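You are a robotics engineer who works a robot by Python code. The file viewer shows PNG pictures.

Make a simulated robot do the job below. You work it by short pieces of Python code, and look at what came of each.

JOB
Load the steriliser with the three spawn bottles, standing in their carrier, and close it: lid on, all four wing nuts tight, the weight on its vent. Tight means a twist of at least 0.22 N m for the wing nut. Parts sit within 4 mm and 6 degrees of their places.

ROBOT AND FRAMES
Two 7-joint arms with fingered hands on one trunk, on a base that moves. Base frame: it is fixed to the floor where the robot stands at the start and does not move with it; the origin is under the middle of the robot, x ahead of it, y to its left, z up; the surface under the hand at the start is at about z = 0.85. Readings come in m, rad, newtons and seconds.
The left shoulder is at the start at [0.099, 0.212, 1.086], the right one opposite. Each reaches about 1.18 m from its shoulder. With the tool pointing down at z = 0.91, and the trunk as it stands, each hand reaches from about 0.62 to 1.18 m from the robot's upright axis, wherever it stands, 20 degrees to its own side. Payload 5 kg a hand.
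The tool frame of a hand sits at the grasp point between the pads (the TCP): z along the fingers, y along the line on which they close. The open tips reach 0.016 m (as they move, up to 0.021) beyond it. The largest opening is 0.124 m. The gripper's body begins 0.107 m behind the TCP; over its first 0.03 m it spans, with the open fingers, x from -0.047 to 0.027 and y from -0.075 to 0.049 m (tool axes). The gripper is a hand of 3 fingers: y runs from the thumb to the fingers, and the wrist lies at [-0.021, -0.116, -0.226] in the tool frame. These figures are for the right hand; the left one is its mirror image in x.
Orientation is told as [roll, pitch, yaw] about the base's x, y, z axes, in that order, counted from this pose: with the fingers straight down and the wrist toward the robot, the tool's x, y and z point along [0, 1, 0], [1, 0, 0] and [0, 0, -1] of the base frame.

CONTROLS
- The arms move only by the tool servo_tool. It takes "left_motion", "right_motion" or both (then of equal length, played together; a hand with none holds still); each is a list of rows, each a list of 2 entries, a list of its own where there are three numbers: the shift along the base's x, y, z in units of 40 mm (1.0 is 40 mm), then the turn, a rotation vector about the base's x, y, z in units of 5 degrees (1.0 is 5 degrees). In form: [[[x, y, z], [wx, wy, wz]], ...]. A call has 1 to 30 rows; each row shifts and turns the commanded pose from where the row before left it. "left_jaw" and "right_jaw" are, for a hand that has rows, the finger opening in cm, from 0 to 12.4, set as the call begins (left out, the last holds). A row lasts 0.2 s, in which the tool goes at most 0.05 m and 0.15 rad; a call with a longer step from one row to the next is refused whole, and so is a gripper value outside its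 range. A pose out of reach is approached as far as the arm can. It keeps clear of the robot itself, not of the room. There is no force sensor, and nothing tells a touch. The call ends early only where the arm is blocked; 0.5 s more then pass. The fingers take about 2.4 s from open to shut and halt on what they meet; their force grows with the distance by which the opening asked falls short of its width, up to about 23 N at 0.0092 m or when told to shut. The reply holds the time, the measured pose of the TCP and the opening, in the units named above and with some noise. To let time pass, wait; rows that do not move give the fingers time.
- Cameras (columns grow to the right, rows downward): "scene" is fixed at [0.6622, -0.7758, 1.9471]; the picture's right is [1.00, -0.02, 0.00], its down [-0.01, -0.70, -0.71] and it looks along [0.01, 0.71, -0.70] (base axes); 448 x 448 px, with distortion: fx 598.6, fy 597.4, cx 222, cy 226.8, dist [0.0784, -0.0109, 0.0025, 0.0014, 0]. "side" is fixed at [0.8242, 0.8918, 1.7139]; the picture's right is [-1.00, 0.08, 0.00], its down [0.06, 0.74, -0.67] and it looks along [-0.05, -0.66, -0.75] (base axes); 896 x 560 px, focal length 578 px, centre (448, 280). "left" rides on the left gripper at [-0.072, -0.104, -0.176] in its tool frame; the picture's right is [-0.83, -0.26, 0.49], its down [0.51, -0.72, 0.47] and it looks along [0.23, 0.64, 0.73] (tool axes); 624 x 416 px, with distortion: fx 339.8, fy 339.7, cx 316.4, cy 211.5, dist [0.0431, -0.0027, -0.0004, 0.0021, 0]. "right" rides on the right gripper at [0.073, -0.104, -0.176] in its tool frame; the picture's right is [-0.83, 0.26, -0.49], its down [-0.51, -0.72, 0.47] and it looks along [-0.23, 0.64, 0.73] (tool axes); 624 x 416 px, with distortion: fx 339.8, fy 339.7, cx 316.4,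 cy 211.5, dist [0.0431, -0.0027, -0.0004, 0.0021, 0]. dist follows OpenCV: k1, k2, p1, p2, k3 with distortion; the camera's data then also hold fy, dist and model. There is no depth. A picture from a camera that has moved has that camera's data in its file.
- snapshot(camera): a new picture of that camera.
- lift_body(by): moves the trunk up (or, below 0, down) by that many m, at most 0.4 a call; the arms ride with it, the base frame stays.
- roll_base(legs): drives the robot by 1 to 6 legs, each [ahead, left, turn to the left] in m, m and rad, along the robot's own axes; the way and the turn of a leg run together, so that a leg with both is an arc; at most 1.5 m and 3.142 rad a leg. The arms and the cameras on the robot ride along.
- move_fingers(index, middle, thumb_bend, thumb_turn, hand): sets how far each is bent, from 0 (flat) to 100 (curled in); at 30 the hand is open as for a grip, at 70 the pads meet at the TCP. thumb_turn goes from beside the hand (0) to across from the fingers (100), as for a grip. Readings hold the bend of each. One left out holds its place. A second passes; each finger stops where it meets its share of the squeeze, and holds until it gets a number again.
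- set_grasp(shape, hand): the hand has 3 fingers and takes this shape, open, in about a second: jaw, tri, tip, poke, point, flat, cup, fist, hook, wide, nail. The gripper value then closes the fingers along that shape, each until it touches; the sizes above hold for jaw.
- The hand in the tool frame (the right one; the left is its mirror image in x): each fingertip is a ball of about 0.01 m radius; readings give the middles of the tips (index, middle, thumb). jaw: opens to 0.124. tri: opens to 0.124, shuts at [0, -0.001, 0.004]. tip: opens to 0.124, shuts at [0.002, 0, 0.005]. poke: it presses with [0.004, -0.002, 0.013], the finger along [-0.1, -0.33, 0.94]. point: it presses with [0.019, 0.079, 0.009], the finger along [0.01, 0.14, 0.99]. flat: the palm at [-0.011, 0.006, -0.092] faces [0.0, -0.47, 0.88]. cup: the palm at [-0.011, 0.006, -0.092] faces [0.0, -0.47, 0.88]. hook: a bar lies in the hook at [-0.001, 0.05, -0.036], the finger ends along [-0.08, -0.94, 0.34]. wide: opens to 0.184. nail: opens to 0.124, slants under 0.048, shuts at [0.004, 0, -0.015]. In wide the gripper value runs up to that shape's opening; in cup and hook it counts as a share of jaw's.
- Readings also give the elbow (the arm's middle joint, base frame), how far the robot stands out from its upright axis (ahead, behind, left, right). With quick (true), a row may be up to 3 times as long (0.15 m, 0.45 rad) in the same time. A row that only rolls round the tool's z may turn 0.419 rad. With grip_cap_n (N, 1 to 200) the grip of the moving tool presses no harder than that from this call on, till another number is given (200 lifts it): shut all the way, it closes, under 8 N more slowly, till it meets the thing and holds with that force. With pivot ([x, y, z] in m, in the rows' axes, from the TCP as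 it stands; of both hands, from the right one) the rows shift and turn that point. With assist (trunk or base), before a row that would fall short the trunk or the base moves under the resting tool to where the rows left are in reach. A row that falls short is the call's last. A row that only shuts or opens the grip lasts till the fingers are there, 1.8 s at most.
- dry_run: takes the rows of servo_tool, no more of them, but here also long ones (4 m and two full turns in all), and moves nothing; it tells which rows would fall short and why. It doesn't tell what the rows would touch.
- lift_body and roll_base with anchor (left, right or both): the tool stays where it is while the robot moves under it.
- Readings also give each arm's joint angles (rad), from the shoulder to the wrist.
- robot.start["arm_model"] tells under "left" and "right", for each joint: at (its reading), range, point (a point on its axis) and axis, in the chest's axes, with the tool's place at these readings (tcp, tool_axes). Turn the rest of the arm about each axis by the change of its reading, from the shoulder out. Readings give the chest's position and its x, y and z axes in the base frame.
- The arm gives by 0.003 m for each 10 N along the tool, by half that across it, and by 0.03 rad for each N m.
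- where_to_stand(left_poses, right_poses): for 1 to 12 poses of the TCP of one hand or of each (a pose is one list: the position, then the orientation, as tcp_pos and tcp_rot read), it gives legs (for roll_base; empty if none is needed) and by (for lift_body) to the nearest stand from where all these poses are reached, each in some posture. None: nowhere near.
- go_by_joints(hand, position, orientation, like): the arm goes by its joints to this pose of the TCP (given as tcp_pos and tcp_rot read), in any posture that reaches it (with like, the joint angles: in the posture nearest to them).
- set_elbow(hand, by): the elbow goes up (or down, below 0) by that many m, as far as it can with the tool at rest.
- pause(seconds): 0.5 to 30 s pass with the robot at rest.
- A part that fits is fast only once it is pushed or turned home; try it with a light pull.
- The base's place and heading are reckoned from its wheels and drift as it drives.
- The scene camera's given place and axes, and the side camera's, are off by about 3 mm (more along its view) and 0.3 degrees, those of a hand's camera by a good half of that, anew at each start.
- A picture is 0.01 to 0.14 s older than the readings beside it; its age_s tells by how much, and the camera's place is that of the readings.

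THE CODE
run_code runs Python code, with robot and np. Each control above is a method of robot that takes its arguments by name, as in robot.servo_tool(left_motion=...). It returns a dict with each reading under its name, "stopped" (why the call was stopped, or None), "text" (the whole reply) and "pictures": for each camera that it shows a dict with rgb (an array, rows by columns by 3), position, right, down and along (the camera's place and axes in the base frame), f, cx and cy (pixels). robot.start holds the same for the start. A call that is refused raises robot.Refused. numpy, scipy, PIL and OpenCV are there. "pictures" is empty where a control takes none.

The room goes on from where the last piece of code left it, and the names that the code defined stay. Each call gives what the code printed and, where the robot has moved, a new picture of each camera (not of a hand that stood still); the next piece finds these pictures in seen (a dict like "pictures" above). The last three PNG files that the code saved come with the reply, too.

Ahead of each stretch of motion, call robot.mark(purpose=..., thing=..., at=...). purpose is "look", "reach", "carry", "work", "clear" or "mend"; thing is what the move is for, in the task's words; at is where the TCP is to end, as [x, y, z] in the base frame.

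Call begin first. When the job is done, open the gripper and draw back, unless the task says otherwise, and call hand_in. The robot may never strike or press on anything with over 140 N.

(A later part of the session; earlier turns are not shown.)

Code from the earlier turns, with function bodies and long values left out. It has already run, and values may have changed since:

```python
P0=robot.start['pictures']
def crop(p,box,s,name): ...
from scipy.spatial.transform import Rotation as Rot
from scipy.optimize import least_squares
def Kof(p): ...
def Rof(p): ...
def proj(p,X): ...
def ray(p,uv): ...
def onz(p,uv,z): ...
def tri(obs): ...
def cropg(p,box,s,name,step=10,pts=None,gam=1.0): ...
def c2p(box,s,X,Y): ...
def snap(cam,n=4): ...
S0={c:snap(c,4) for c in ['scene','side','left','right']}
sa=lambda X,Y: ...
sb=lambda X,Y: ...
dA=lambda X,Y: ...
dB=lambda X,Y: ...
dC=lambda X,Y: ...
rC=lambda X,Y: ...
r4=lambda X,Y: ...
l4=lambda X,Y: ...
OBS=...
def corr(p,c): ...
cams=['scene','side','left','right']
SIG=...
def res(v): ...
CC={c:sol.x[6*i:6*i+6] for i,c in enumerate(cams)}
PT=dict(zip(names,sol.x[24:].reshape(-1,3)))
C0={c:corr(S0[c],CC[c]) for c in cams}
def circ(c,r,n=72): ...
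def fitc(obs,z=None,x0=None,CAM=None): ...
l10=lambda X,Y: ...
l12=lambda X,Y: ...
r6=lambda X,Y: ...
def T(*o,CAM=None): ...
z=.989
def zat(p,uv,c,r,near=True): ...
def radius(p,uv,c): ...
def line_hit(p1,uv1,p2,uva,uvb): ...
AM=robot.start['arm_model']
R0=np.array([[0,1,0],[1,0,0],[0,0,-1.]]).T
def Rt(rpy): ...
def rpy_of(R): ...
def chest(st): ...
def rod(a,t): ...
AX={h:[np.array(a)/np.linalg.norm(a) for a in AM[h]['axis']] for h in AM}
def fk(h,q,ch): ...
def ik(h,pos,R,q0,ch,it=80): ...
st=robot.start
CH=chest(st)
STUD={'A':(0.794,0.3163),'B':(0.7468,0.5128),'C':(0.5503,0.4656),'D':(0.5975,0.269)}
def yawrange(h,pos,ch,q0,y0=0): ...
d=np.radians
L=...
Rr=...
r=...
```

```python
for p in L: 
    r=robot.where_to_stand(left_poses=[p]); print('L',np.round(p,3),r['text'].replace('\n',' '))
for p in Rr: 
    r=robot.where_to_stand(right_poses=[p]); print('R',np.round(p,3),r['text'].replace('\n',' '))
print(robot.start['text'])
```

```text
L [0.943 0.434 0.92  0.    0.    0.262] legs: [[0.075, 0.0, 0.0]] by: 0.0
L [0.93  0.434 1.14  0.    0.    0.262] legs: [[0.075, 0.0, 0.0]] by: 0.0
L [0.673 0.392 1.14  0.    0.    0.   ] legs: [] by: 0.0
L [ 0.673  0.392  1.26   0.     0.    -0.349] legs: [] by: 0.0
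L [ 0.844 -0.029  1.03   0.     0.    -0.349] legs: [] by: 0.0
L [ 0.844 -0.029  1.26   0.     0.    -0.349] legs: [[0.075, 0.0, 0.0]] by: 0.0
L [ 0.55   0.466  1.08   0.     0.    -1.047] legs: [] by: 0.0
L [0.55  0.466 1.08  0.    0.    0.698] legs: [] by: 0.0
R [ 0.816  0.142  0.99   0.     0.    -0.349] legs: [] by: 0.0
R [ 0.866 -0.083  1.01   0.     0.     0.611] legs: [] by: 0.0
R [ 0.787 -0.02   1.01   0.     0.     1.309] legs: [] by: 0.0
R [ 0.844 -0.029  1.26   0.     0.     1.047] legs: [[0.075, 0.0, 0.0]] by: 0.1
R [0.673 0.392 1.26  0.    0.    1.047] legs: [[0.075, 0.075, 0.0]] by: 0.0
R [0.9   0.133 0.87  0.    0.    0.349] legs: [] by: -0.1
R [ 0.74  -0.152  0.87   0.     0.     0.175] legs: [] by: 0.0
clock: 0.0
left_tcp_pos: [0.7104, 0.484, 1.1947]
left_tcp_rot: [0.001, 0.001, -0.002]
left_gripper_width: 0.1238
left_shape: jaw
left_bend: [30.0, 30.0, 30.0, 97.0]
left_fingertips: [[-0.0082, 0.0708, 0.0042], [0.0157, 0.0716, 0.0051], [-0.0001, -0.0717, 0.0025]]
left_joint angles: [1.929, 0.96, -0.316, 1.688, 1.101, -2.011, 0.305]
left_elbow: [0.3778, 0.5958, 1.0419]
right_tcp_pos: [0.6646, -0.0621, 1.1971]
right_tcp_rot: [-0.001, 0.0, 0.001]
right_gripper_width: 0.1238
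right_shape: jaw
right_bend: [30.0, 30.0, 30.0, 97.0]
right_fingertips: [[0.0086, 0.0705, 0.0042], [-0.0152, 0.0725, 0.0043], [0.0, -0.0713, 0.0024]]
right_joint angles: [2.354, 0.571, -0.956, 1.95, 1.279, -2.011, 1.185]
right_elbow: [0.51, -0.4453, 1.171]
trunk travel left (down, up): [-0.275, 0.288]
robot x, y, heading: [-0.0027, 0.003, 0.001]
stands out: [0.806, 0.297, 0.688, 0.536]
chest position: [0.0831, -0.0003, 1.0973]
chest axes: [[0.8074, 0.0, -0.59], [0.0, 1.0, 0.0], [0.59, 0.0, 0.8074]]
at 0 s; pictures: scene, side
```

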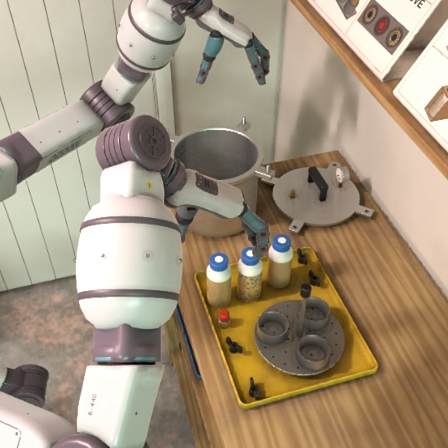

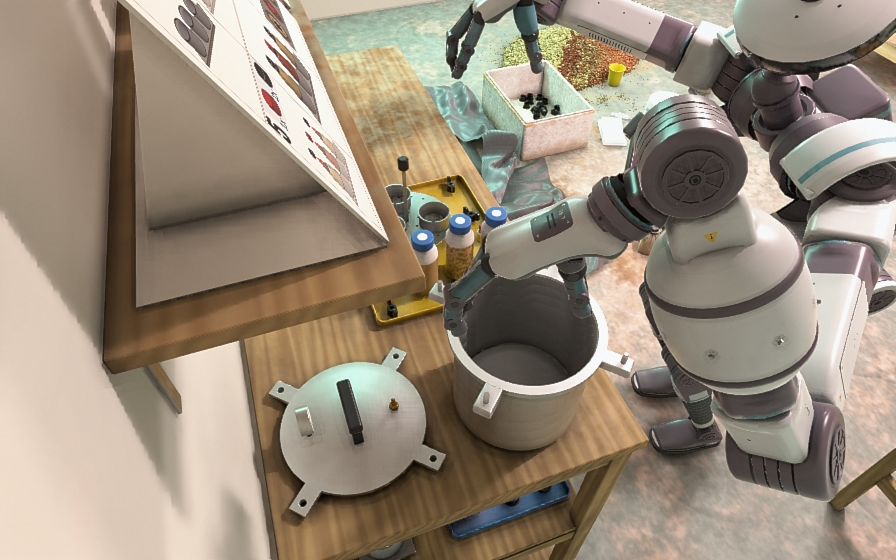

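```python
from scipy.spatial.transform import Slerp
ST=robot.start
CMD={h:[np.array(ST[h+'_tcp_pos'],float),Rt(ST[h+'_tcp_rot'])] for h in ['left','right']}
def Y(yaw,pitch=0,roll=0):
    # yaw about base z; pitch/roll in the yawed frame (deg)
    return Rot.from_euler('z',yaw,degrees=True).as_matrix()@Rot.from_euler('xy',[roll,pitch],degrees=True).as_matrix()@R0
def dense(start,wps,blend=0.03):
    P=[np.array(start[0],float)]+[np.array(w[0],float) for w in wps]
    Rs=[start[1]]+[w[1] for w in wps]
    pts=[];rots=[];s=[0]
    pts.append(P[0]);rots.append(Rs[0])
    for i in range(1,len(P)):
        rv=Rot.from_matrix(Rs[i]@Rs[i-1].T).as_rotvec()
        Ls=max(np.linalg.norm(P[i]-P[i-1]),np.linalg.norm(rv)*0.3,1e-4)
        n=max(2,int(Ls/0.001))
        for k in range(1,n+1):
            pts.append(P[i-1]+(P[i]-P[i-1])*k/n); rots.append(Rot.from_rotvec(rv*k/n).as_matrix()@Rs[i-1])
    pts=np.array(pts); rots=np.array(rots)
    w=int(blend/0.001)
    if w>1 and len(P)>2:
        N=len(pts); p2=pts.copy(); r2=rots.copy()
        for i in range(N):
            k=min(w,i,N-1-i)
            if k>0:
                p2[i]=pts[i-k:i+k+1].mean(0); U,_,Vt=np.linalg.svd(rots[i-k:i+k+1].mean(0)); r2[i]=U@Vt
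        pts,rots=p2,r2
    return pts,rots
def plan(start,wps,v=0.04,blend=0.03,v_end=None,v_start=None,acc=0.015,n=None,wmax=0.135):
    pts,rots=dense(start,wps,blend)
    dp=np.linalg.norm(np.diff(pts,axis=0),axis=1)
    dr=Rot.from_matrix(rots[1:]@rots[:-1].transpose(0,2,1)).magnitude()
    ds=np.maximum(np.maximum(dp,dr*v/wmax),1e-9); s=np.r_[0,np.cumsum(ds)]; Ls=s[-1]
    sm=(s[1:]+s[:-1])/2
    v0=v_start or 0.006; v1=v_end or 0.004
    vel=np.minimum(v,np.minimum(np.sqrt(v0**2+2*acc*sm),np.sqrt(v1**2+2*acc*0.6*(Ls-sm))))
    t=np.r_[0,np.cumsum(ds/vel)]
    N=n or max(1,int(np.ceil(t[-1])))
    idx=np.interp(np.linspace(0,t[-1],N+1),t,np.arange(len(t)))
    out=[]
    for x in idx:
        i=min(int(x),len(pts)-2); f=x-i
        rv=Rot.from_matrix(rots[i+1]@rots[i].T).as_rotvec()
        out.append((pts[i]*(1-f)+pts[i+1]*f,Rot.from_rotvec(rv*f).as_matrix()@rots[i]))
    return out
def rows_of(poses):
    return [[((b[0]-a[0])/0.04).tolist(),(Rot.from_matrix(b[1]@a[1].T).as_rotvec()/np.radians(5)).tolist()] for a,b in zip(poses[:-1],poses[1:])]
def show(r,hs=('left','right')):
    print('t',r.get('clock'),'stopped',r['stopped'])
    for h in hs:
        if h+'_tcp_pos' in r:
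            print(h,r[h+'_tcp_pos'],np.round(np.degrees(r[h+'_tcp_rot']),2),'w',r[h+'_gripper_width'],'err mm',np.round((np.array(r[h+'_tcp_pos'])-CMD[h][0])*1000,1),'q',r.get(h+'_joint angles'),'elb',r.get(h+'_elbow'))
            print('   tips',r.get(h+'_fingertips'),r.get(h+'_bend'))
LOG=[]
def play(ps,jaw=None,quiet=False,**kw):
    # ps: {hand: poses}
    global ST
    N=max(len(p) for p in ps.values())-1
    rows={h:rows_of(p)+[[[0,0,0],[0,0,0]]]*(N-len(p)+1) for h,p in ps.items()}
    nch=int(np.ceil(N/30)); step=int(np.ceil(N/nch))
    for i in range(0,N,step):
        a={h+'_motion':rows[h][i:i+step] for h in ps}
        if i==0 and jaw:
            for h,j in jaw.items(): a[h+'_jaw']=j
        r=robot.servo_tool(**a,**kw); ST=r; LOG.append(r)
        for h,p in ps.items():
            e=p[min(i+step,len(p)-1)]; CMD[h]=[e[0].copy(),e[1].copy()]
        if r['stopped']:
            print('STOPPED',r['text']); break
    if not quiet: show(r,list(ps))
    return r
def go(h,wps,jaw=None,quiet=False,extra=None,**kw):
    return play({h:plan(CMD[h],wps,**kw)},{h:jaw} if jaw is not None else None,quiet,**(extra or {}))
def grip(h,jaw,quiet=False,**kw):
    return play({h:[CMD[h],CMD[h]]},{h:jaw},quiet,**kw)
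def dry(h,wps,start=None):
    ps=[CMD[h]]+[(np.array(w[0],float),w[1]) for w in wps]
    return robot.dry_run(**{h+'_motion':rows_of(ps)})['text']
print(dry('left',[([0.9,0.434,1.13],Y(15)),([0.943,0.434,1.0],Y(15)),([0.943,0.434,0.915],Y(15)),([0.93,0.434,1.14],Y(15)),([0.673,0.392,1.14],Y(12))]))
print(dry('right',[([0.9,0.133,1.0],Y(20)),([0.9,0.133,0.87],Y(20)),([0.879,0.203,0.87],Y(20))]))
print(dry('right',[([0.8436,-0.0287,1.03],Y(60)),([0.8436,-0.0287,1.15],Y(60)),([0.75,0.13,1.25],Y(60)),([0.673,0.392,1.25],Y(60)),([0.673,0.392,1.03],Y(60))]))
print(dry('left',[([0.8436,-0.0287,1.13],Y(-20)),([0.8436,-0.0287,1.03],Y(-20)),([0.8436,-0.0287,1.15],Y(-20)),([0.75,0.13,1.25],Y(-20)),([0.673,0.392,1.25],Y(-20)),([0.673,0.392,1.03],Y(-20))]))
```

```text
every row is in reach
left fingertips at the last pose, as now bent (base frame): [[0.744, 0.398, 1.136], [0.739, 0.422, 1.135], [0.602, 0.377, 1.138]]
every row is in reach
right fingertips at the last pose, as now bent (base frame): [[0.943, 0.235, 0.867], [0.953, 0.212, 0.866], [0.812, 0.178, 0.869]]
every row is in reach
right fingertips at the last pose, as now bent (base frame): [[0.701, 0.457, 1.027], [0.723, 0.446, 1.026], [0.637, 0.329, 1.029]]
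every row is in reach
left fingertips at the last pose, as now bent (base frame): [[0.737, 0.359, 1.026], [0.745, 0.383, 1.025], [0.605, 0.416, 1.028]]
at 0 s; pictures: scene, side
```

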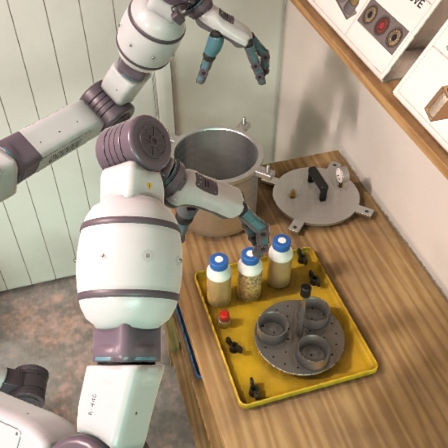

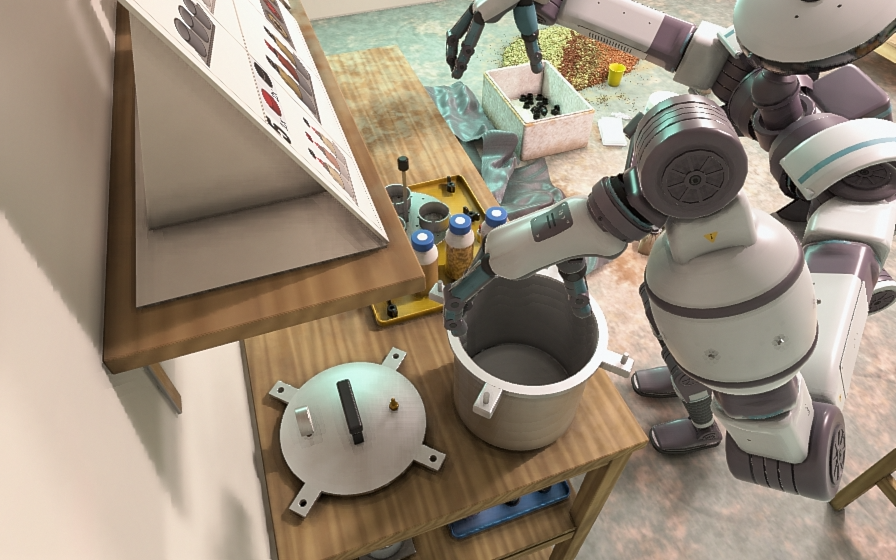

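```python
OFFB=np.array([-0.003,0.001,0])
def tcp_for(obj,R,off,z): 
    p=np.array([obj[0],obj[1],0.])-R@off; p[2]=z; return p
Rb=Y(-10); g=tcp_for(PT['b3'],Rb,OFFB,0.989)
robot.mark(purpose='reach',thing='spawn bottle',at=g.tolist())
r=go('right',[(g+[0,0,0.09],Rb),(g+[0,0,0.035],Rb)],jaw=6.2,blend=0.04)
S1={c:snap(c,3) for c in ['scene','side','right']}
print(ST['chest position'],ST['chest axes'])
```

```text
t 2.7 stopped None
right [0.8132, 0.1445, 1.0248] [-0.17  0.29 -9.68] w 0.0614 err mm [-1.9 -0.6  0.8] q [2.395, 0.204, -1.457, 1.525, 1.107, -1.665, 1.431] elb [0.5659, -0.2728, 1.1729]
   tips [[0.0092, 0.0396, 0.0042], [-0.015, 0.0405, 0.0054], [-0.0003, -0.0426, 0.0031]] [50.0, 50.0, 50.0, 100.0]
[0.084, -0.0003, 1.0919] [[0.8049, 0.0, -0.5934], [-0.0001, 1.0, -0.0001], [0.5934, 0.0001, 0.8049]]
at 3 s; pictures: scene, right, side
```

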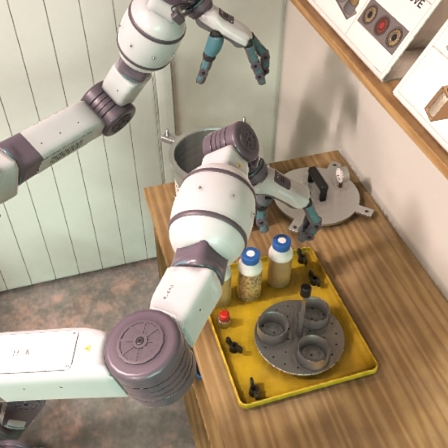

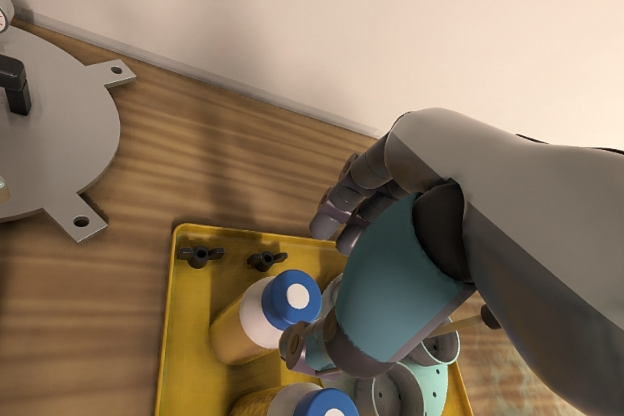

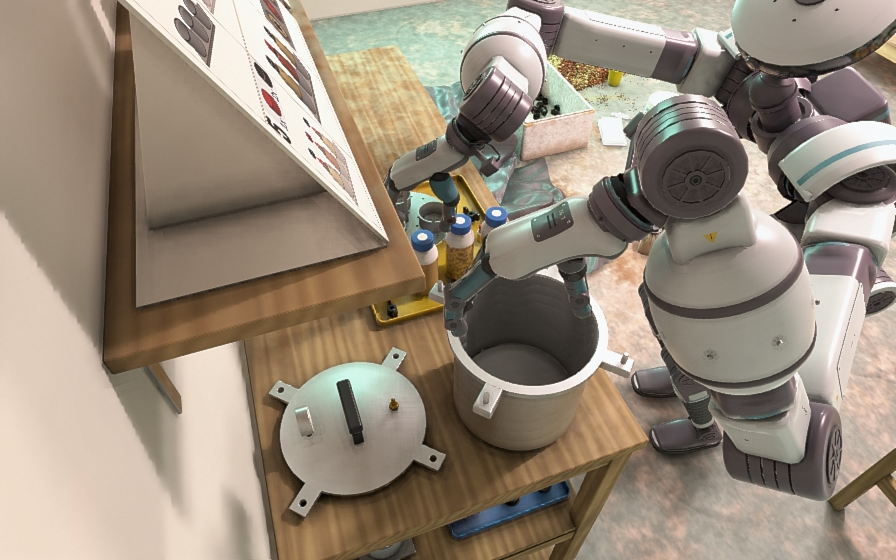

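```python
r=robot.snapshot(camera='right'); print([k for k in r]); 
ps=[robot.snapshot(camera='right') for i in range(8)]
print(np.array([p['pictures']['right']['position'] for p in ps]))
if 'right_tcp_pos' in r: print(np.array([p['right_tcp_pos']+p['right_tcp_rot'] for p in ps]))
C1={c:corr(S1[c],CC[c]) for c in S1}
PT['h4']=np.array([0.819,0.5036,0.8631])
pts=proj(C1['right'],[PT[k] for k in ['b3','b2','nC','nD','h1','h2','knob','ch4','ch5']]); print(pts)
cropg(C1['right'],(60,190,380,416),4,'a.png',20,pts=pts,gam=0.7)
def tipsW(st,h): return np.array(st[h+'_tcp_pos'])+np.array(st[h+'_fingertips'])@Rt(st[h+'_tcp_rot']).T
cropg(C1['scene'],(230,160,340,270),9,'b.png',10,pts=proj(C1['scene'],tipsW(ST,'right')),gam=0.7)
cropg(C1['side'],(380,150,620,350),5,'c.png',10,pts=np.r_[proj(C1['side'],tipsW(ST,'right')),proj(C1['side'],tipsW(ST,'left'))],gam=0.7)
```

```text
['stopped', 'text', 'taken', 'pictures']
[[0.7248 0.2329 1.2005]
 [0.7248 0.2329 1.2005]
 [0.7248 0.2329 1.2005]
 [0.7248 0.2329 1.2005]
 [0.7248 0.2329 1.2005]
 [0.7248 0.2329 1.2005]
 [0.7248 0.2329 1.2005]
 [0.7248 0.2329 1.2005]]
[[295.5875 294.5542]
 [331.4943 423.4091]
 [199.2181 252.3701]
 [266.0644 257.3525]
 [ 79.8145 220.0117]
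 [115.1675  68.8551]
 [510.2658 309.8278]
 [432.1597 392.9718]
 [435.6321 370.2066]]
at 3 s; pictures: a.png, b.png, c.png
```

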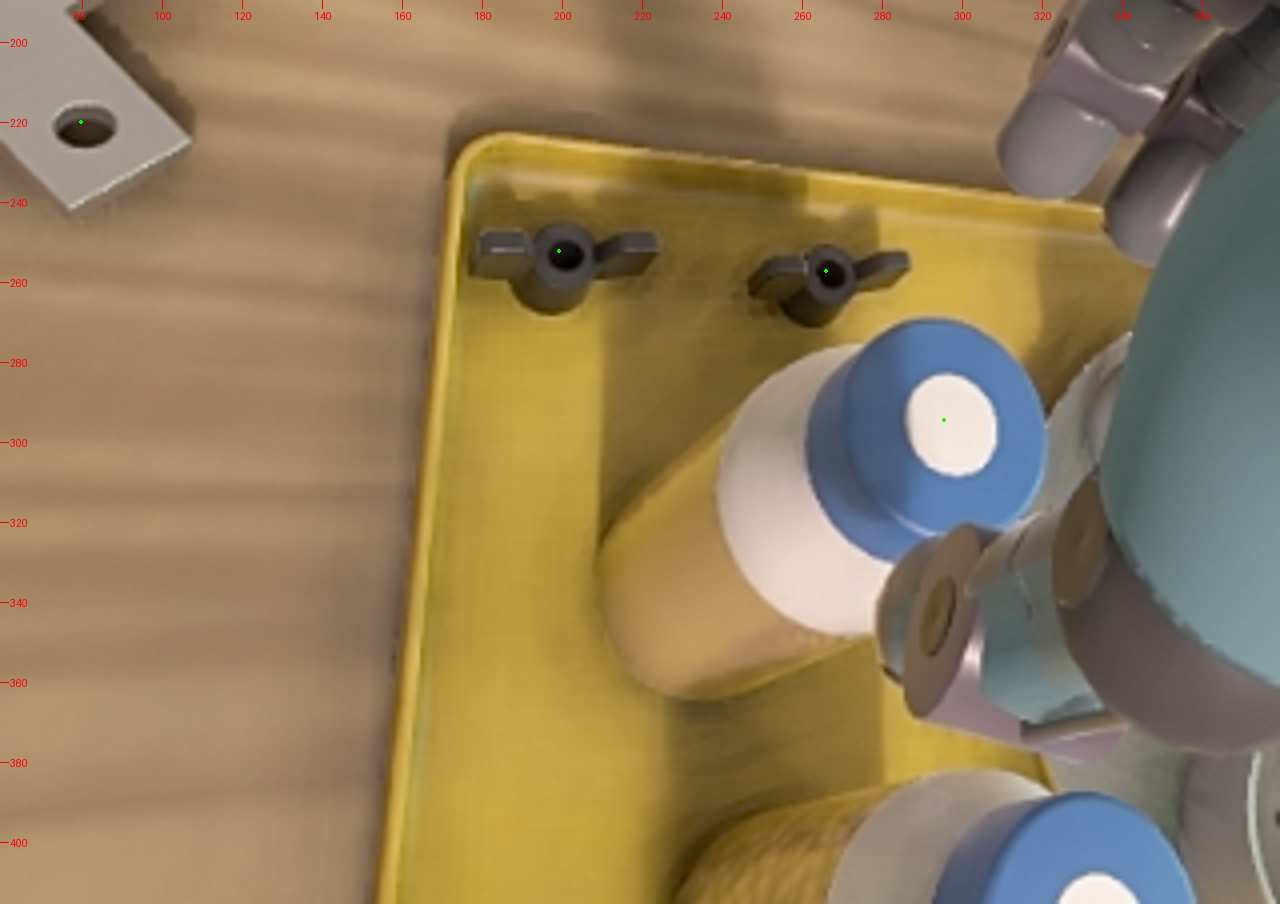

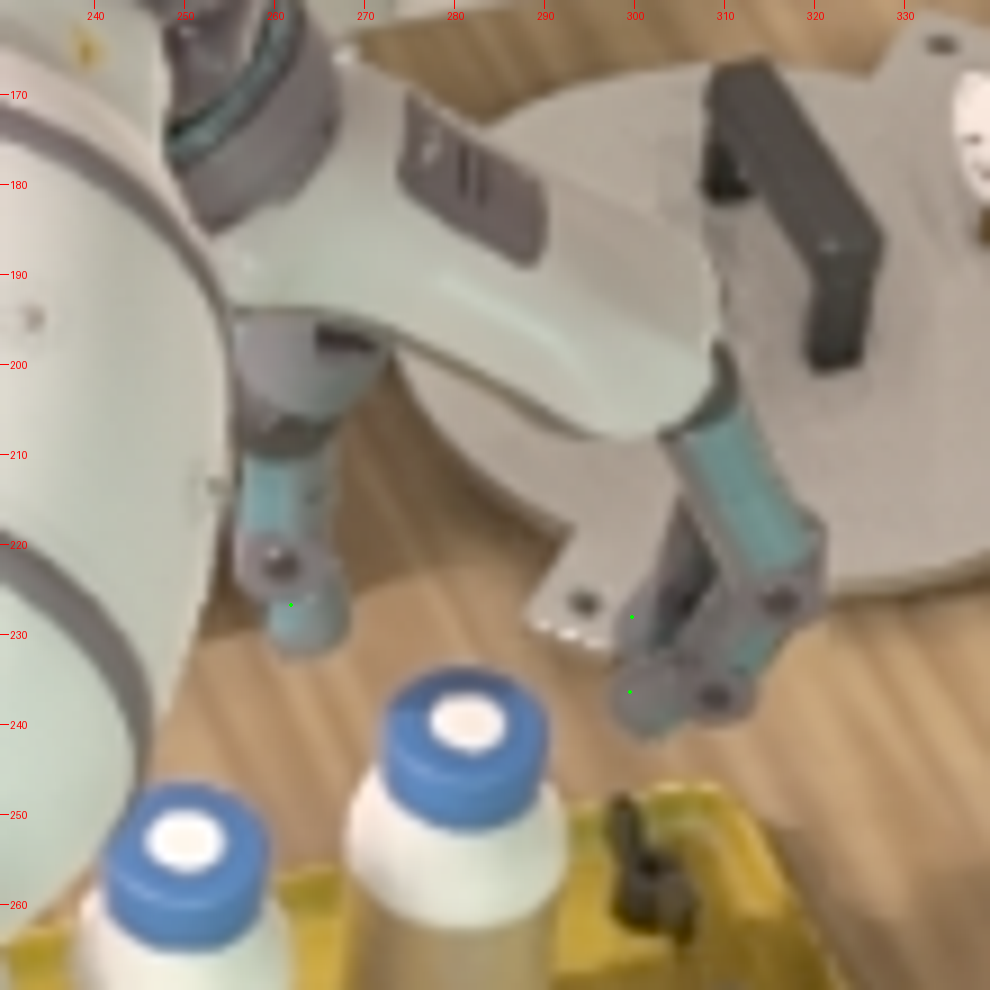

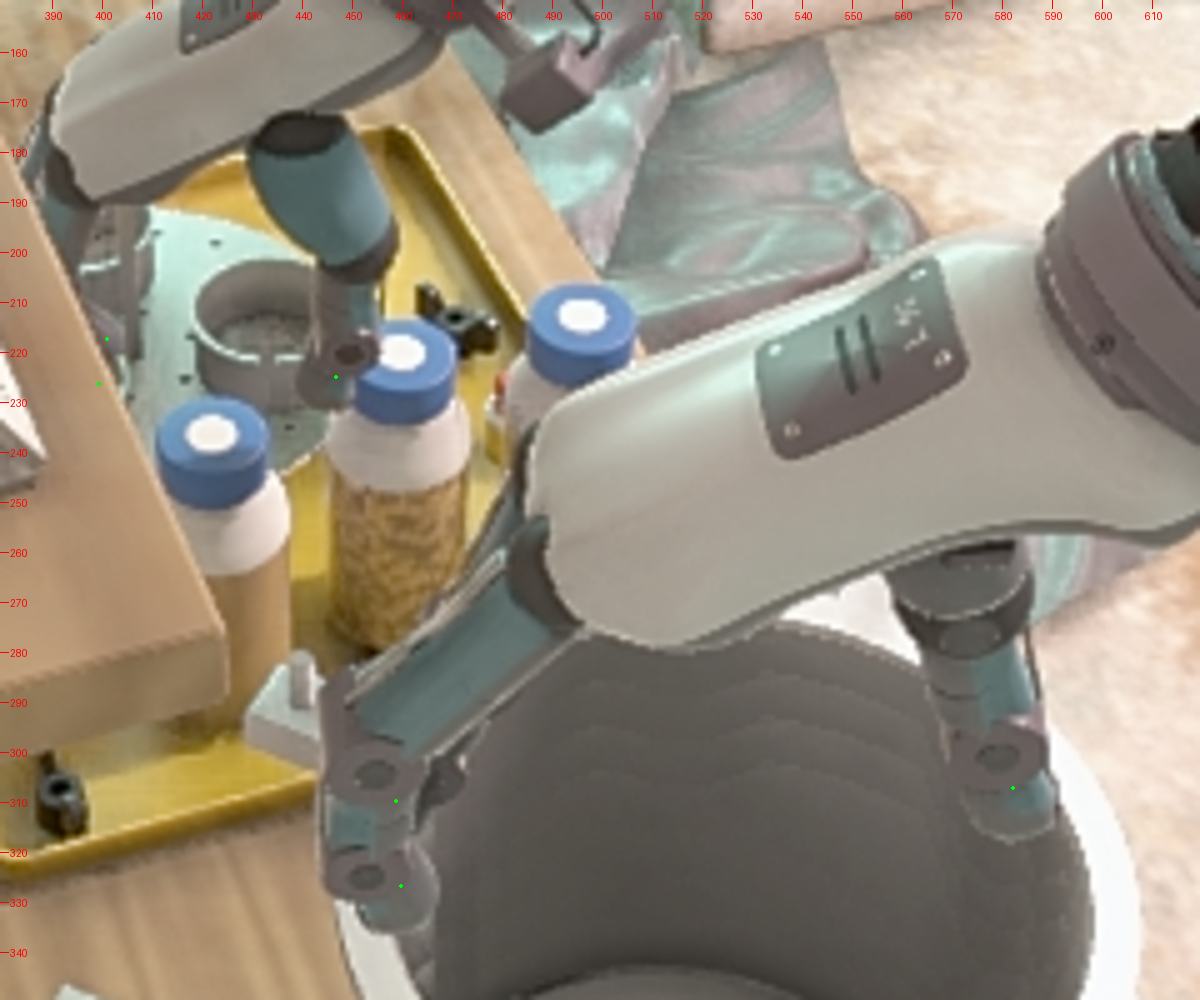

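```python
def ball(p,X,r=0.0097,n=24):
    v=X-p['position']; v/=np.linalg.norm(v); a=np.cross(v,[0,0,1]); a/=np.linalg.norm(a); b=np.cross(v,a)
    t=np.linspace(0,2*np.pi,n,endpoint=False); return proj(p,X+r*(np.outer(np.cos(t),a)+np.outer(np.sin(t),b)))
tw=tipsW(ST,'right')
print(proj(S1['right'],tw),proj(C1['right'],tw))
cropg(S1['right'],(270,190,390,380),7,'a.png',10,pts=np.concatenate([ball(S1['right'],t) for t in tw]),gam=0.7)
tl=tipsW(robot.start,'left')
cropg(S0['left'],(220,140,340,250),8,'b.png',10,pts=np.concatenate([ball(S0['left'],t) for t in tl]),gam=0.7)
t0=tipsW(robot.start,'right')
cropg(C0['side'],(430,20,560,100),9,'c.png',10,pts=np.concatenate([ball(C0['side'],t) for t in t0]),gam=0.7)
for s in [robot.start,ST]:
  for h in ['left','right']:
    p,R,_,_=fk(h,s[h+'_joint angles'],chest(s)); print(h,(p-s[h+'_tcp_pos'])*1000,np.degrees(rpy_of(R)-s[h+'_tcp_rot']))
print(ST['text'])
```

```text
[[317.6117 230.7204]
 [345.0845 247.1026]
 [294.1365 353.2178]] [[317.8903 228.6631]
 [345.0488 244.9785]
 [294.5401 348.8695]]
left [-0.1685 -0.1004 -0.8864] [ 0.0198 -0.0263  0.1244]
right [ 0.4437 -1.3792  0.0266] [ 0.0147 -0.0156 -0.1229]
left [ 0.3802 -0.4331 -2.3255] [-0.0566  0.0048  0.1405]
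right [ 1.5724 -0.7639 -1.4315] [ 0.1214 -0.0565 -0.0124]
clock: 2.7
left_tcp_pos: [0.7102, 0.4842, 1.1948]
left_tcp_rot: [0.001, 0.001, -0.002]
left_gripper_width: 0.1238
left_shape: jaw
left_bend: [30.0, 30.0, 30.0, 97.0]
left_fingertips: [[-0.0082, 0.0708, 0.0042], [0.0157, 0.0716, 0.0051], [-0.0001, -0.0717, 0.0025]]
left_joint angles: [1.944, 0.956, -0.318, 1.682, 1.1, -2.018, 0.304]
left_elbow: [0.3845, 0.5962, 1.0413]
right_tcp_pos: [0.8132, 0.1445, 1.0248]
right_tcp_rot: [-0.003, 0.005, -0.169]
right_gripper_width: 0.0614
right_shape: jaw
right_bend: [50.0, 50.0, 50.0, 100.0]
right_fingertips: [[0.0092, 0.0396, 0.0042], [-0.015, 0.0405, 0.0054], [-0.0003, -0.0426, 0.0031]]
right_joint angles: [2.395, 0.204, -1.457, 1.525, 1.107, -1.665, 1.431]
right_elbow: [0.5659, -0.2728, 1.1729]
right joints allow a turn about the tool's z of: [1.745, -2.793]
trunk travel left (down, up): [-0.275, 0.288]
robot x, y, heading: [-0.0027, 0.003, 0.001]
stands out: [0.897, 0.298, 0.687, 0.349]
chest position: [0.084, -0.0003, 1.0919]
chest axes: [[0.8049, 0.0, -0.5934], [-0.0001, 1.0, -0.0001], [0.5934, 0.0001, 0.8049]]
at 3 s; pictures: a.png, b.png, c.png
```

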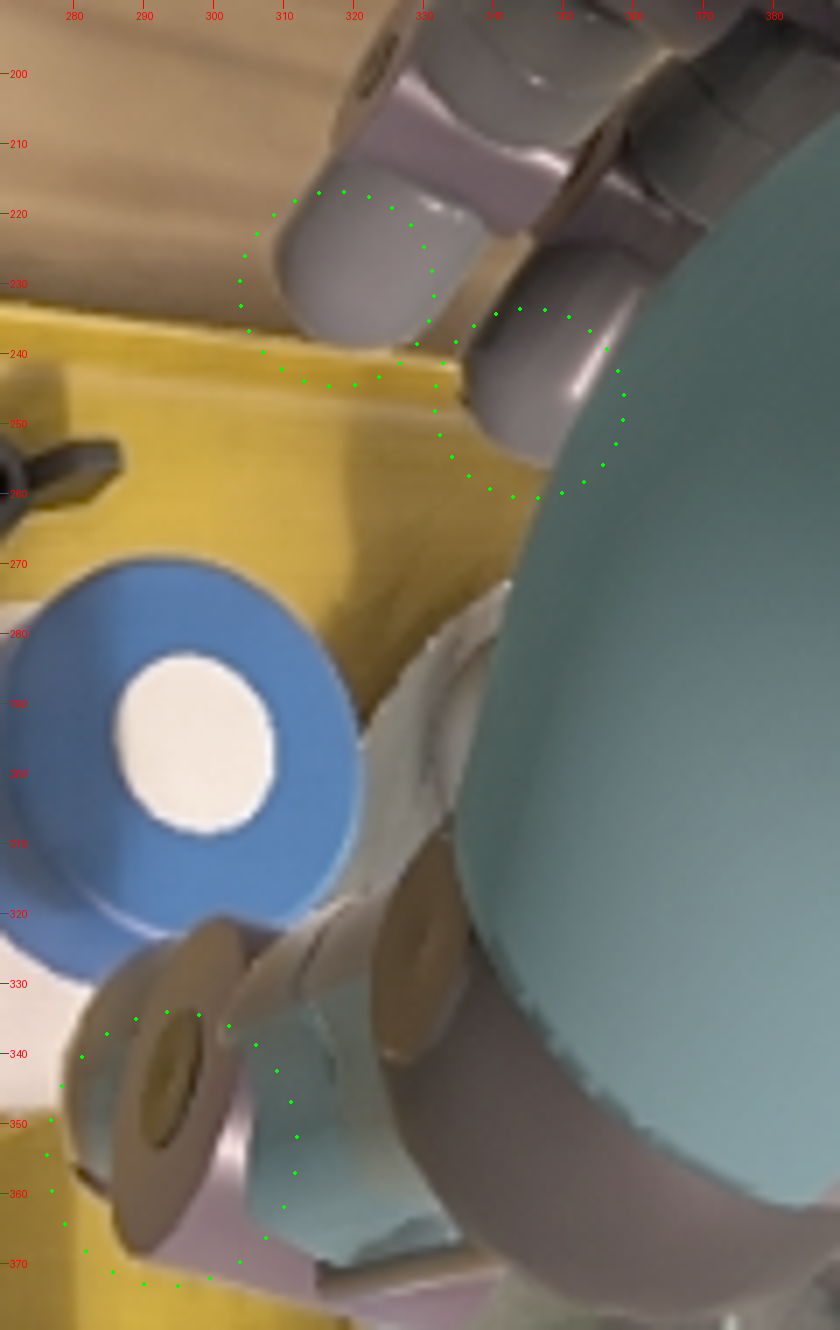

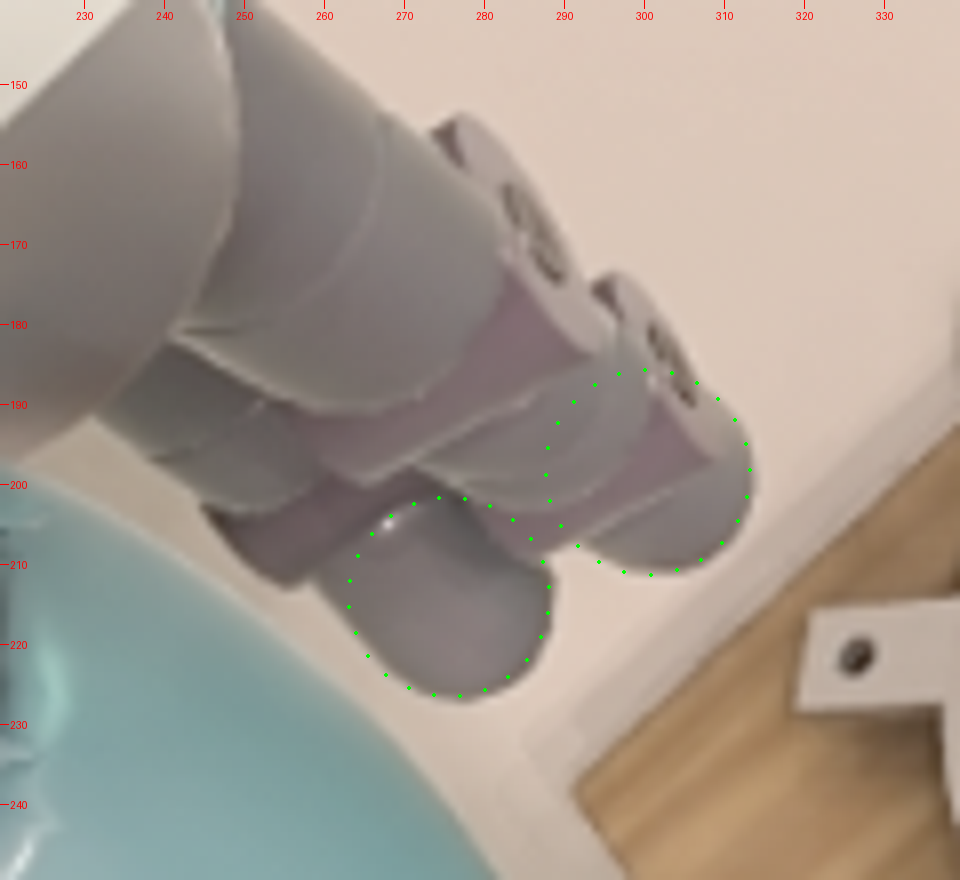

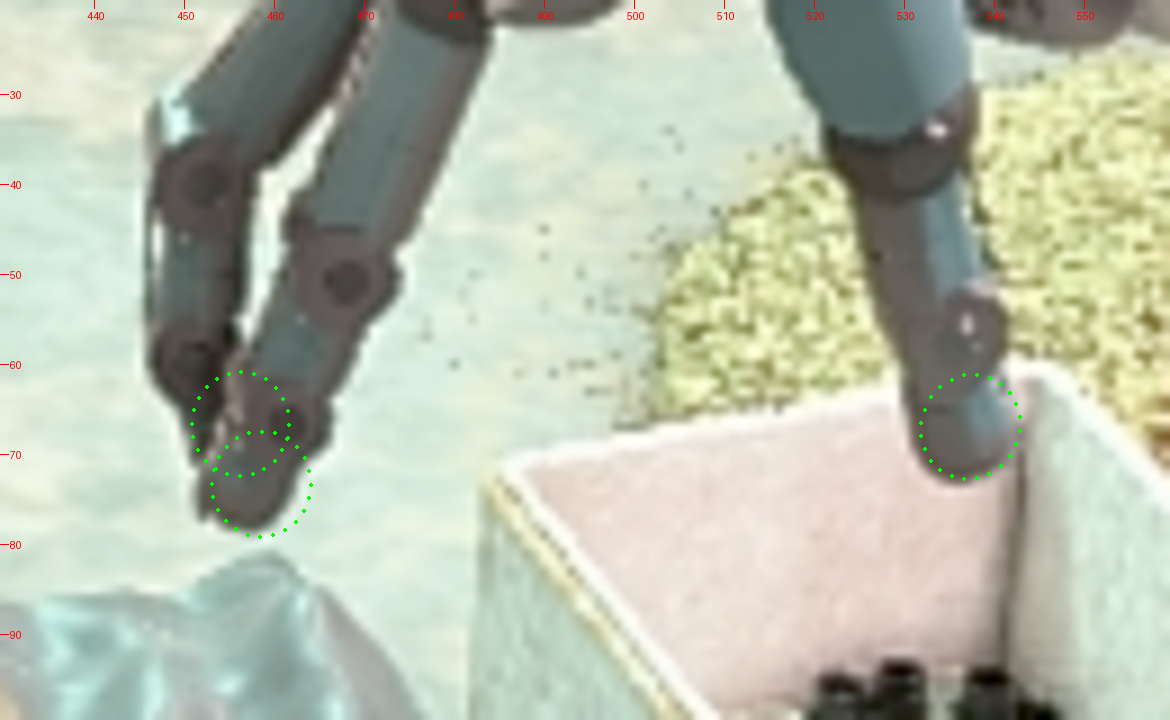

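```python
def mount(st,h,p=None):
    p=p or st['pictures'][h]; R=Rt(st[h+'_tcp_rot']); return R.T@(p['position']-np.array(st[h+'_tcp_pos'])), Rof(p)@R
print(list(ST['pictures']))
for h in ['left','right']:
    print(h,mount(robot.start,h)); print(mount(robot.start,h,S0[h]))
print(mount(ST,'right',S1['right'])); print(mount(ST,'right',seen['right']) if 'right' in seen else None)
print(robot.snapshot(camera='right')['text'])
print(robot.snapshot(camera='left')['pictures']['left']['position'],S0['left']['position'],P0['left']['position'])
print(S0['right']['position'],P0['right']['position'])
```

```text
[]
left (array([-0.0731, -0.105 , -0.1743]), array([[-0.8323, -0.2589,  0.4902],
       [ 0.5037, -0.7225,  0.4735],
       [ 0.2316,  0.641 ,  0.7318]]))
(array([-0.0731, -0.105 , -0.1743]), array([[-0.8323, -0.2589,  0.4902],
       [ 0.5037, -0.7225,  0.4735],
       [ 0.2316,  0.641 ,  0.7318]]))
right (array([ 0.0719, -0.1033, -0.1757]), array([[-0.8312,  0.2602, -0.4913],
       [-0.5049, -0.7232,  0.4712],
       [-0.2328,  0.6397,  0.7325]]))
(array([ 0.0719, -0.1033, -0.1757]), array([[-0.8312,  0.2602, -0.4913],
       [-0.5049, -0.7232,  0.4712],
       [-0.2328,  0.6397,  0.7325]]))
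(array([ 0.0717, -0.1029, -0.1754]), array([[-0.8308,  0.2609, -0.4916],
       [-0.5059, -0.7223,  0.4716],
       [-0.232 ,  0.6405,  0.7321]]))
(array([ 0.0717, -0.1029, -0.1754]), array([[-0.8308,  0.2609, -0.4916],
       [-0.5059, -0.7223,  0.4716],
       [-0.232 ,  0.6405,  0.7321]]))
taken
[0.6052 0.4111 1.3691] [0.6054 0.4109 1.369 ] [0.6054 0.4109 1.369 ]
[0.5612 0.0099 1.3727] [0.5612 0.0099 1.3727]
at 3 s; pictures: none, as the robot has not moved
```

```python
IM={'scene':('scene',S0['scene']),'side':('side',S0['side']),'left':('left',S0['left']),'right':('right',S0['right']),'r1':('right',S1['right'])}
q4=lambda X,Y:('r1',c2p((60,190),4,X,Y))
for k,uv in {'b3':q4(951,425),'nC':q4(566,254),'nD':q4(831,274),'h1':q4(85,125)}.items(): OBS[k].append(uv)
ST1=ST
tw1=tipsW(ST1,'right'); tw0=tipsW(robot.start,'right'); tl0=tipsW(robot.start,'left')
# (hand, image, point from readings, pixel, sigma px)
TIPS=[('right','r1',tw1[0],c2p((270,190),7,366,258),1.0),('right','r1',tw1[1],c2p((270,190),7,553,376),1.0),
('left','left',tl0[0],c2p((220,140),8,654,473),1.0),('left','left',tl0[1],c2p((220,140),8,455,599),1.0),
('right','side',tw0[2],c2p((430,20),9,960,436),0.7),('right','side',tw0[0],c2p((430,20),9,245,482),0.7),
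('right','side',tw1[2],c2p((380,150),5,326,380),0.7),('left','side',tl0[2],c2p((380,150),5,1008,797),1.0),('left','side',tl0[1],c2p((380,150),5,399,890),1.0),
('right','scene',tw1[2],c2p((230,160),9,303,622),0.7),('right','scene',tw1[1],c2p((230,160),9,648,702),0.7)]
GROUPS=[['b1','b2','b3'],['nA','nB','nC','nD'],['h1','h2','h3'],['stA_top','stB_top'],['stA_base','stB_base'],['ch%d'%i for i in range(1,11)]]
def BA(verbose=True):
    global CC,DB,PT
    names=list(OBS); X0=np.array([PT[k] if k in PT else tri([(IM[c][1],uv) for c,uv in OBS[k]])[0] for k in names])
    hims=[k for k in IM if IM[k][0] in ('left','right')]; nh=len(hims)
    def unpack(v):
        cc={c:v[6*i:6*i+6] for i,c in enumerate(cams)}; db={'left':v[24:27],'right':v[27:30]}
        pn={k:v[30+6*i:36+6*i] for i,k in enumerate(hims)}
        C={k:corr(p,cc[c]+pn.get(k,0)) for k,(c,p) in IM.items()}
        return cc,db,pn,C,v[30+6*nh:].reshape(-1,3)
    def res(v):
        cc,db,pn,C,X=unpack(v); r=[cc[c]/SIG[c] for c in cams]+[db[h]/0.0012 for h in db]+[pn[k]/np.array([.0003]*3+[.001]*3) for k in pn]
        by={}
        for j,k in enumerate(names):
            for c,uv in OBS[k]: by.setdefault(c,[]).append((X[j],uv,0.35))
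        for h,c,Xt,uv,s in TIPS: by.setdefault(c,[]).append((Xt+db[h],uv,s))
        for c,l in by.items():
            r.append(((proj(C[c],[a[0] for a in l])-np.array([a[1] for a in l]))/np.array([[a[2]] for a in l])).ravel())
        d=dict(zip(names,X))
        for g in GROUPS:
            z=np.array([d[k][2] for k in g]); r.append((z-z.mean())/0.0003)
        return np.concatenate(r)
    sol=least_squares(res,np.r_[np.zeros(30+6*nh),X0.ravel()],x_scale=0.003)
    CC,DB,pn,C,X=unpack(sol.x); PT.update(dict(zip(names,X)))
    if verbose:
        print(CC,DB,pn,sol.cost)
        for h,c,Xt,uv,s in TIPS: print(h,c,np.round(proj(C[c],Xt+DB[h])[0]-uv,1),end=' | ')
        print()
    return C
old=dict(PT); CB=BA()
for k in OBS: print(k,PT[k],np.round((PT[k]-old[k])*1000,1))
```

```text
{'scene': array([ 0.0001, -0.0031,  0.0041,  0.0017, -0.0024, -0.0032]), 'side': array([-0.0005, -0.0004,  0.0017,  0.002 , -0.0006,  0.0045]), 'left': array([-0.    , -0.0003,  0.0005,  0.0012,  0.0002, -0.0007]), 'right': array([-0.0013,  0.0013, -0.0039,  0.0006,  0.0017,  0.0014])} {'left': array([-0.0005, -0.0002, -0.0002]), 'right': array([ 0.0012, -0.0007, -0.    ])} {'left': array([-0.    , -0.    ,  0.    ,  0.0001,  0.    , -0.0001]), 'right': array([ 0.0001, -0.    , -0.    , -0.0001, -0.0002,  0.0002]), 'r1': array([-0.0001,  0.0001, -0.    ,  0.0001,  0.0004, -0.    ])} 18.091488345793888
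right r1 [-0.5  0.8] | right r1 [-0.4  0.1] | left left [-0.1  0.3] | left left [-0.1  0.2] | right side [-0.5 -0.8] | right side [0.1 0.3] | right side [ 0.  -0.3] | left side [-0.1 -0.7] | left side [-0.8  0.1] | right scene [ 0.2 -0.8] | right scene [-0.3  0. ] | 
b1 [0.6726 0.09   0.991 ] [-1.9  1.2  1.9]
b2 [0.7419 0.1052 0.9909] [-2.1  1.2  1.9]
b3 [0.8132 0.1431 0.9909] [-2.4  1.1  1.9]
knob [ 0.8412 -0.0271  1.0361] [-2.4  1.6  1.5]
wt [0.6822 0.0195 0.8944] [-2.   1.6  2.3]
nA [ 0.7022 -0.0459  0.87  ] [-2.1  1.8  2.4]
nB [ 0.7378 -0.1497  0.8702] [-2.2  2.2  2.3]
nC [0.8764 0.2037 0.87  ] [-2.5  0.6  2.3]
nD [0.8967 0.1344 0.8703] [-2.8  1.2  2.4]
h1 [0.8709 0.3101 0.8652] [-2.7  0.6  2.3]
h2 [1.0639 0.3642 0.8654] [-3.4  0.4  2.3]
h3 [1.0099 0.5577 0.8654] [-3.1 -0.3  2.3]
vent [0.8747 0.4149 0.8998] [-2.6  0.1  2.3]
stA_top [0.7922 0.3171 1.0633] [-2.1  0.4  1.9]
stA_base [0.7918 0.3166 1.0428] [-2.1  0.5  2. ]
stB_top [0.745  0.5122 1.0634] [-1.9 -0.3  1.9]
stB_base [0.7449 0.5127 1.043 ] [-1.9 -0.3  2. ]
ch1 [ 0.7889 -0.0196  0.8754] [-2.3  1.8  2.1]
ch2 [ 0.8612 -0.0766  0.8754] [-2.6  2.   2.1]
ch3 [0.8741 0.0143 0.8754] [-2.6  1.6  2.1]
ch4 [ 0.804  -0.0973  0.8754] [-2.4  2.   2.2]
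ch5 [ 0.8302 -0.106   0.8754] [-2.5  2.1  2.1]
ch6 [0.8252 0.0506 0.8754] [-2.5  1.5  2.1]
ch7 [0.8217 0.0222 0.8754] [-2.5  1.6  2.1]
ch8 [ 0.9211 -0.0246  0.8754] [-2.8  1.8  2.1]
ch9 [ 0.9169 -0.0518  0.8754] [-2.8  1.9  2.1]
ch10 [ 0.7675 -0.0569  0.8754] [-2.3  1.9  2.1]
tabc [1.0347 0.6476 0.8478] [-3.3 -0.8  2.6]
at 3 s; pictures: none, as the robot has not moved
```

```python
C0={c:CB[c] for c in cams}
cupobs={1:[rC(460,492),rC(618,640),rC(305,622),rC(470,790),rC(360,748),rC(575,745),rC(570,535),rC(350,527),sa(437,695),sa(652,692),sa(540,608),sa(545,778),dB(343,470),dB(556,470),dB(450,398),dB(445,541)],
2:[rC(840,365),rC(980,515),rC(730,465),rC(868,613),rC(775,572),rC(930,410),rC(955,580),sa(724,860),sa(947,865),sa(830,772),sa(835,955),dB(200,275),dB(281,342),dB(180,411)],
3:[rC(480,107),rC(640,240),rC(362,200),rC(520,351),rC(410,300),rC(600,160),rC(610,320),sa(830,507),sa(944,595),sa(835,672),dB(247,555)]}
CUP={}
for k,x0 in {1:[.79,-.02],2:[.86,-.08],3:[.88,.02]}.items():
    v,_=fitc(cupobs[k],z=0.9057,x0=x0+[.03,.9]); CUP[k]=v[:2]; print(k,v)
print(np.mean(list(CUP.values()),0))
def T2C(h,p): return np.array(p)-DB[h]   # true place -> commanded place
g=T2C('right',tcp_for(PT['b3'],Rb,OFFB,0.9885))
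robot.mark(purpose='reach',thing='spawn bottle',at=g.tolist())
r=go('right',[(g,Rb)],v=0.02)
r=grip('right',0)
print(tipsW(ST,'right')+DB['right'])
```

```text
1 [ 0.7843 -0.0184  0.0322]
2 [ 0.8637 -0.081   0.0319]
3 [0.878  0.0182 0.0319]
[ 0.842  -0.0271]
t 3.7 stopped None
right [0.8103, 0.1456, 0.9899] [ 0.    0.17 -9.8 ] w 0.0614 err mm [-1.2 -1.4  1.4] q [2.351, 0.209, -1.473, 1.559, 1.068, -1.653, 1.464] elb [0.5692, -0.2765, 1.1524]
   tips [[0.0092, 0.0396, 0.0042], [-0.015, 0.0405, 0.0054], [-0.0003, -0.0426, 0.0031]] [50.0, 50.0, 50.0, 100.0]
t 6.6 stopped None
right [0.8103, 0.1457, 0.9902] [ 0.    0.29 -9.8 ] w 0.0 err mm [-1.2 -1.3  1.7] q [2.351, 0.209, -1.473, 1.557, 1.07, -1.653, 1.464] elb [0.5706, -0.2755, 1.1556]
   tips [[0.008, 0.0049, 0.0047], [-0.0149, 0.0043, 0.0051], [-0.0007, -0.0092, 0.0029]] [70.0, 71.0, 70.0, 100.0]
[[0.8177 0.152  0.9855]
 [0.8132 0.1296 0.9851]
 [0.8023 0.1459 0.9873]]
at 7 s; pictures: scene, right, side
```

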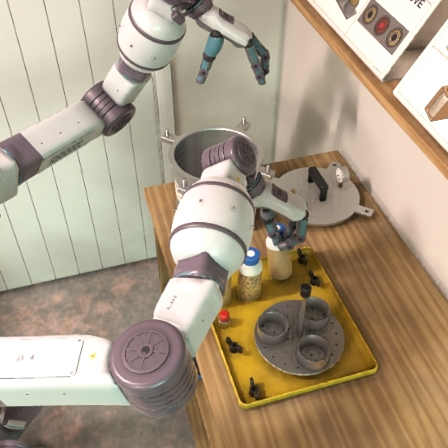

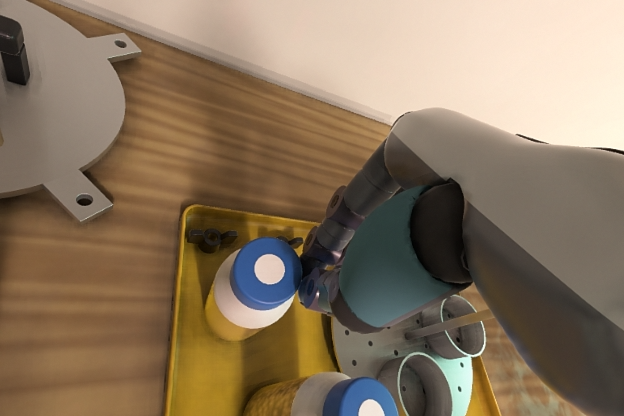

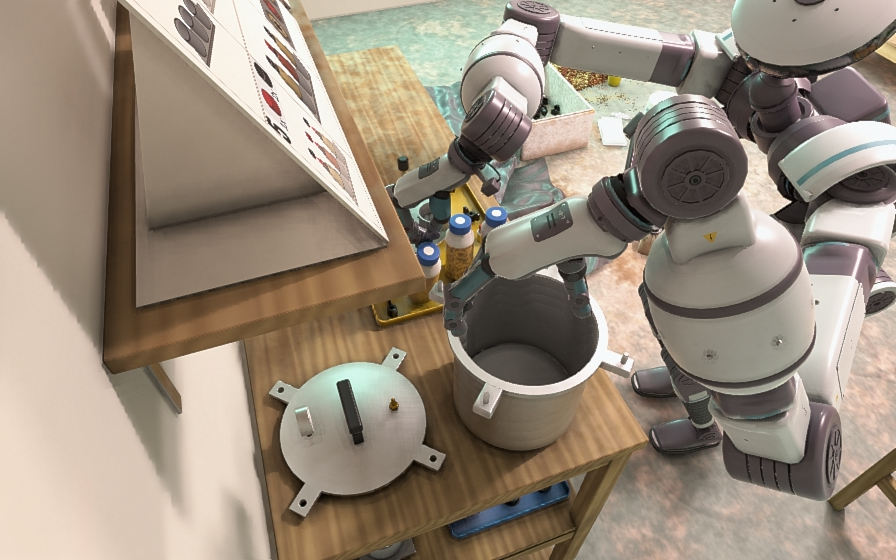

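```python
def look(cs=('scene','side','right'),n=3):
    return {c:corr(snap(c,n),CC[c]) for c in cs}
V=look()
pts=lambda c:np.r_[proj(V[c],circ([*PT['b3'][:2],0.856],0.0273,36)),proj(V[c],[PT['b3']])]
cropg(V['right'],(180,190,380,380),6,'a.png',10,pts=pts('right'),gam=0.7)
cropg(V['scene'],(230,190,340,300),9,'b.png',10,pts=pts('scene'),gam=0.7)
cropg(V['side'],(380,180,500,320),8,'c.png',10,pts=pts('side'),gam=0.7)
print(tri([(V['right'],(269.5,269)),(V['side'],(428,250))]))
```

```text
(array([0.8043, 0.1824, 0.9954]), array([-0.1,  0.1, -0.3, -0.3]))
at 8 s; pictures: a.png, b.png, c.png
```

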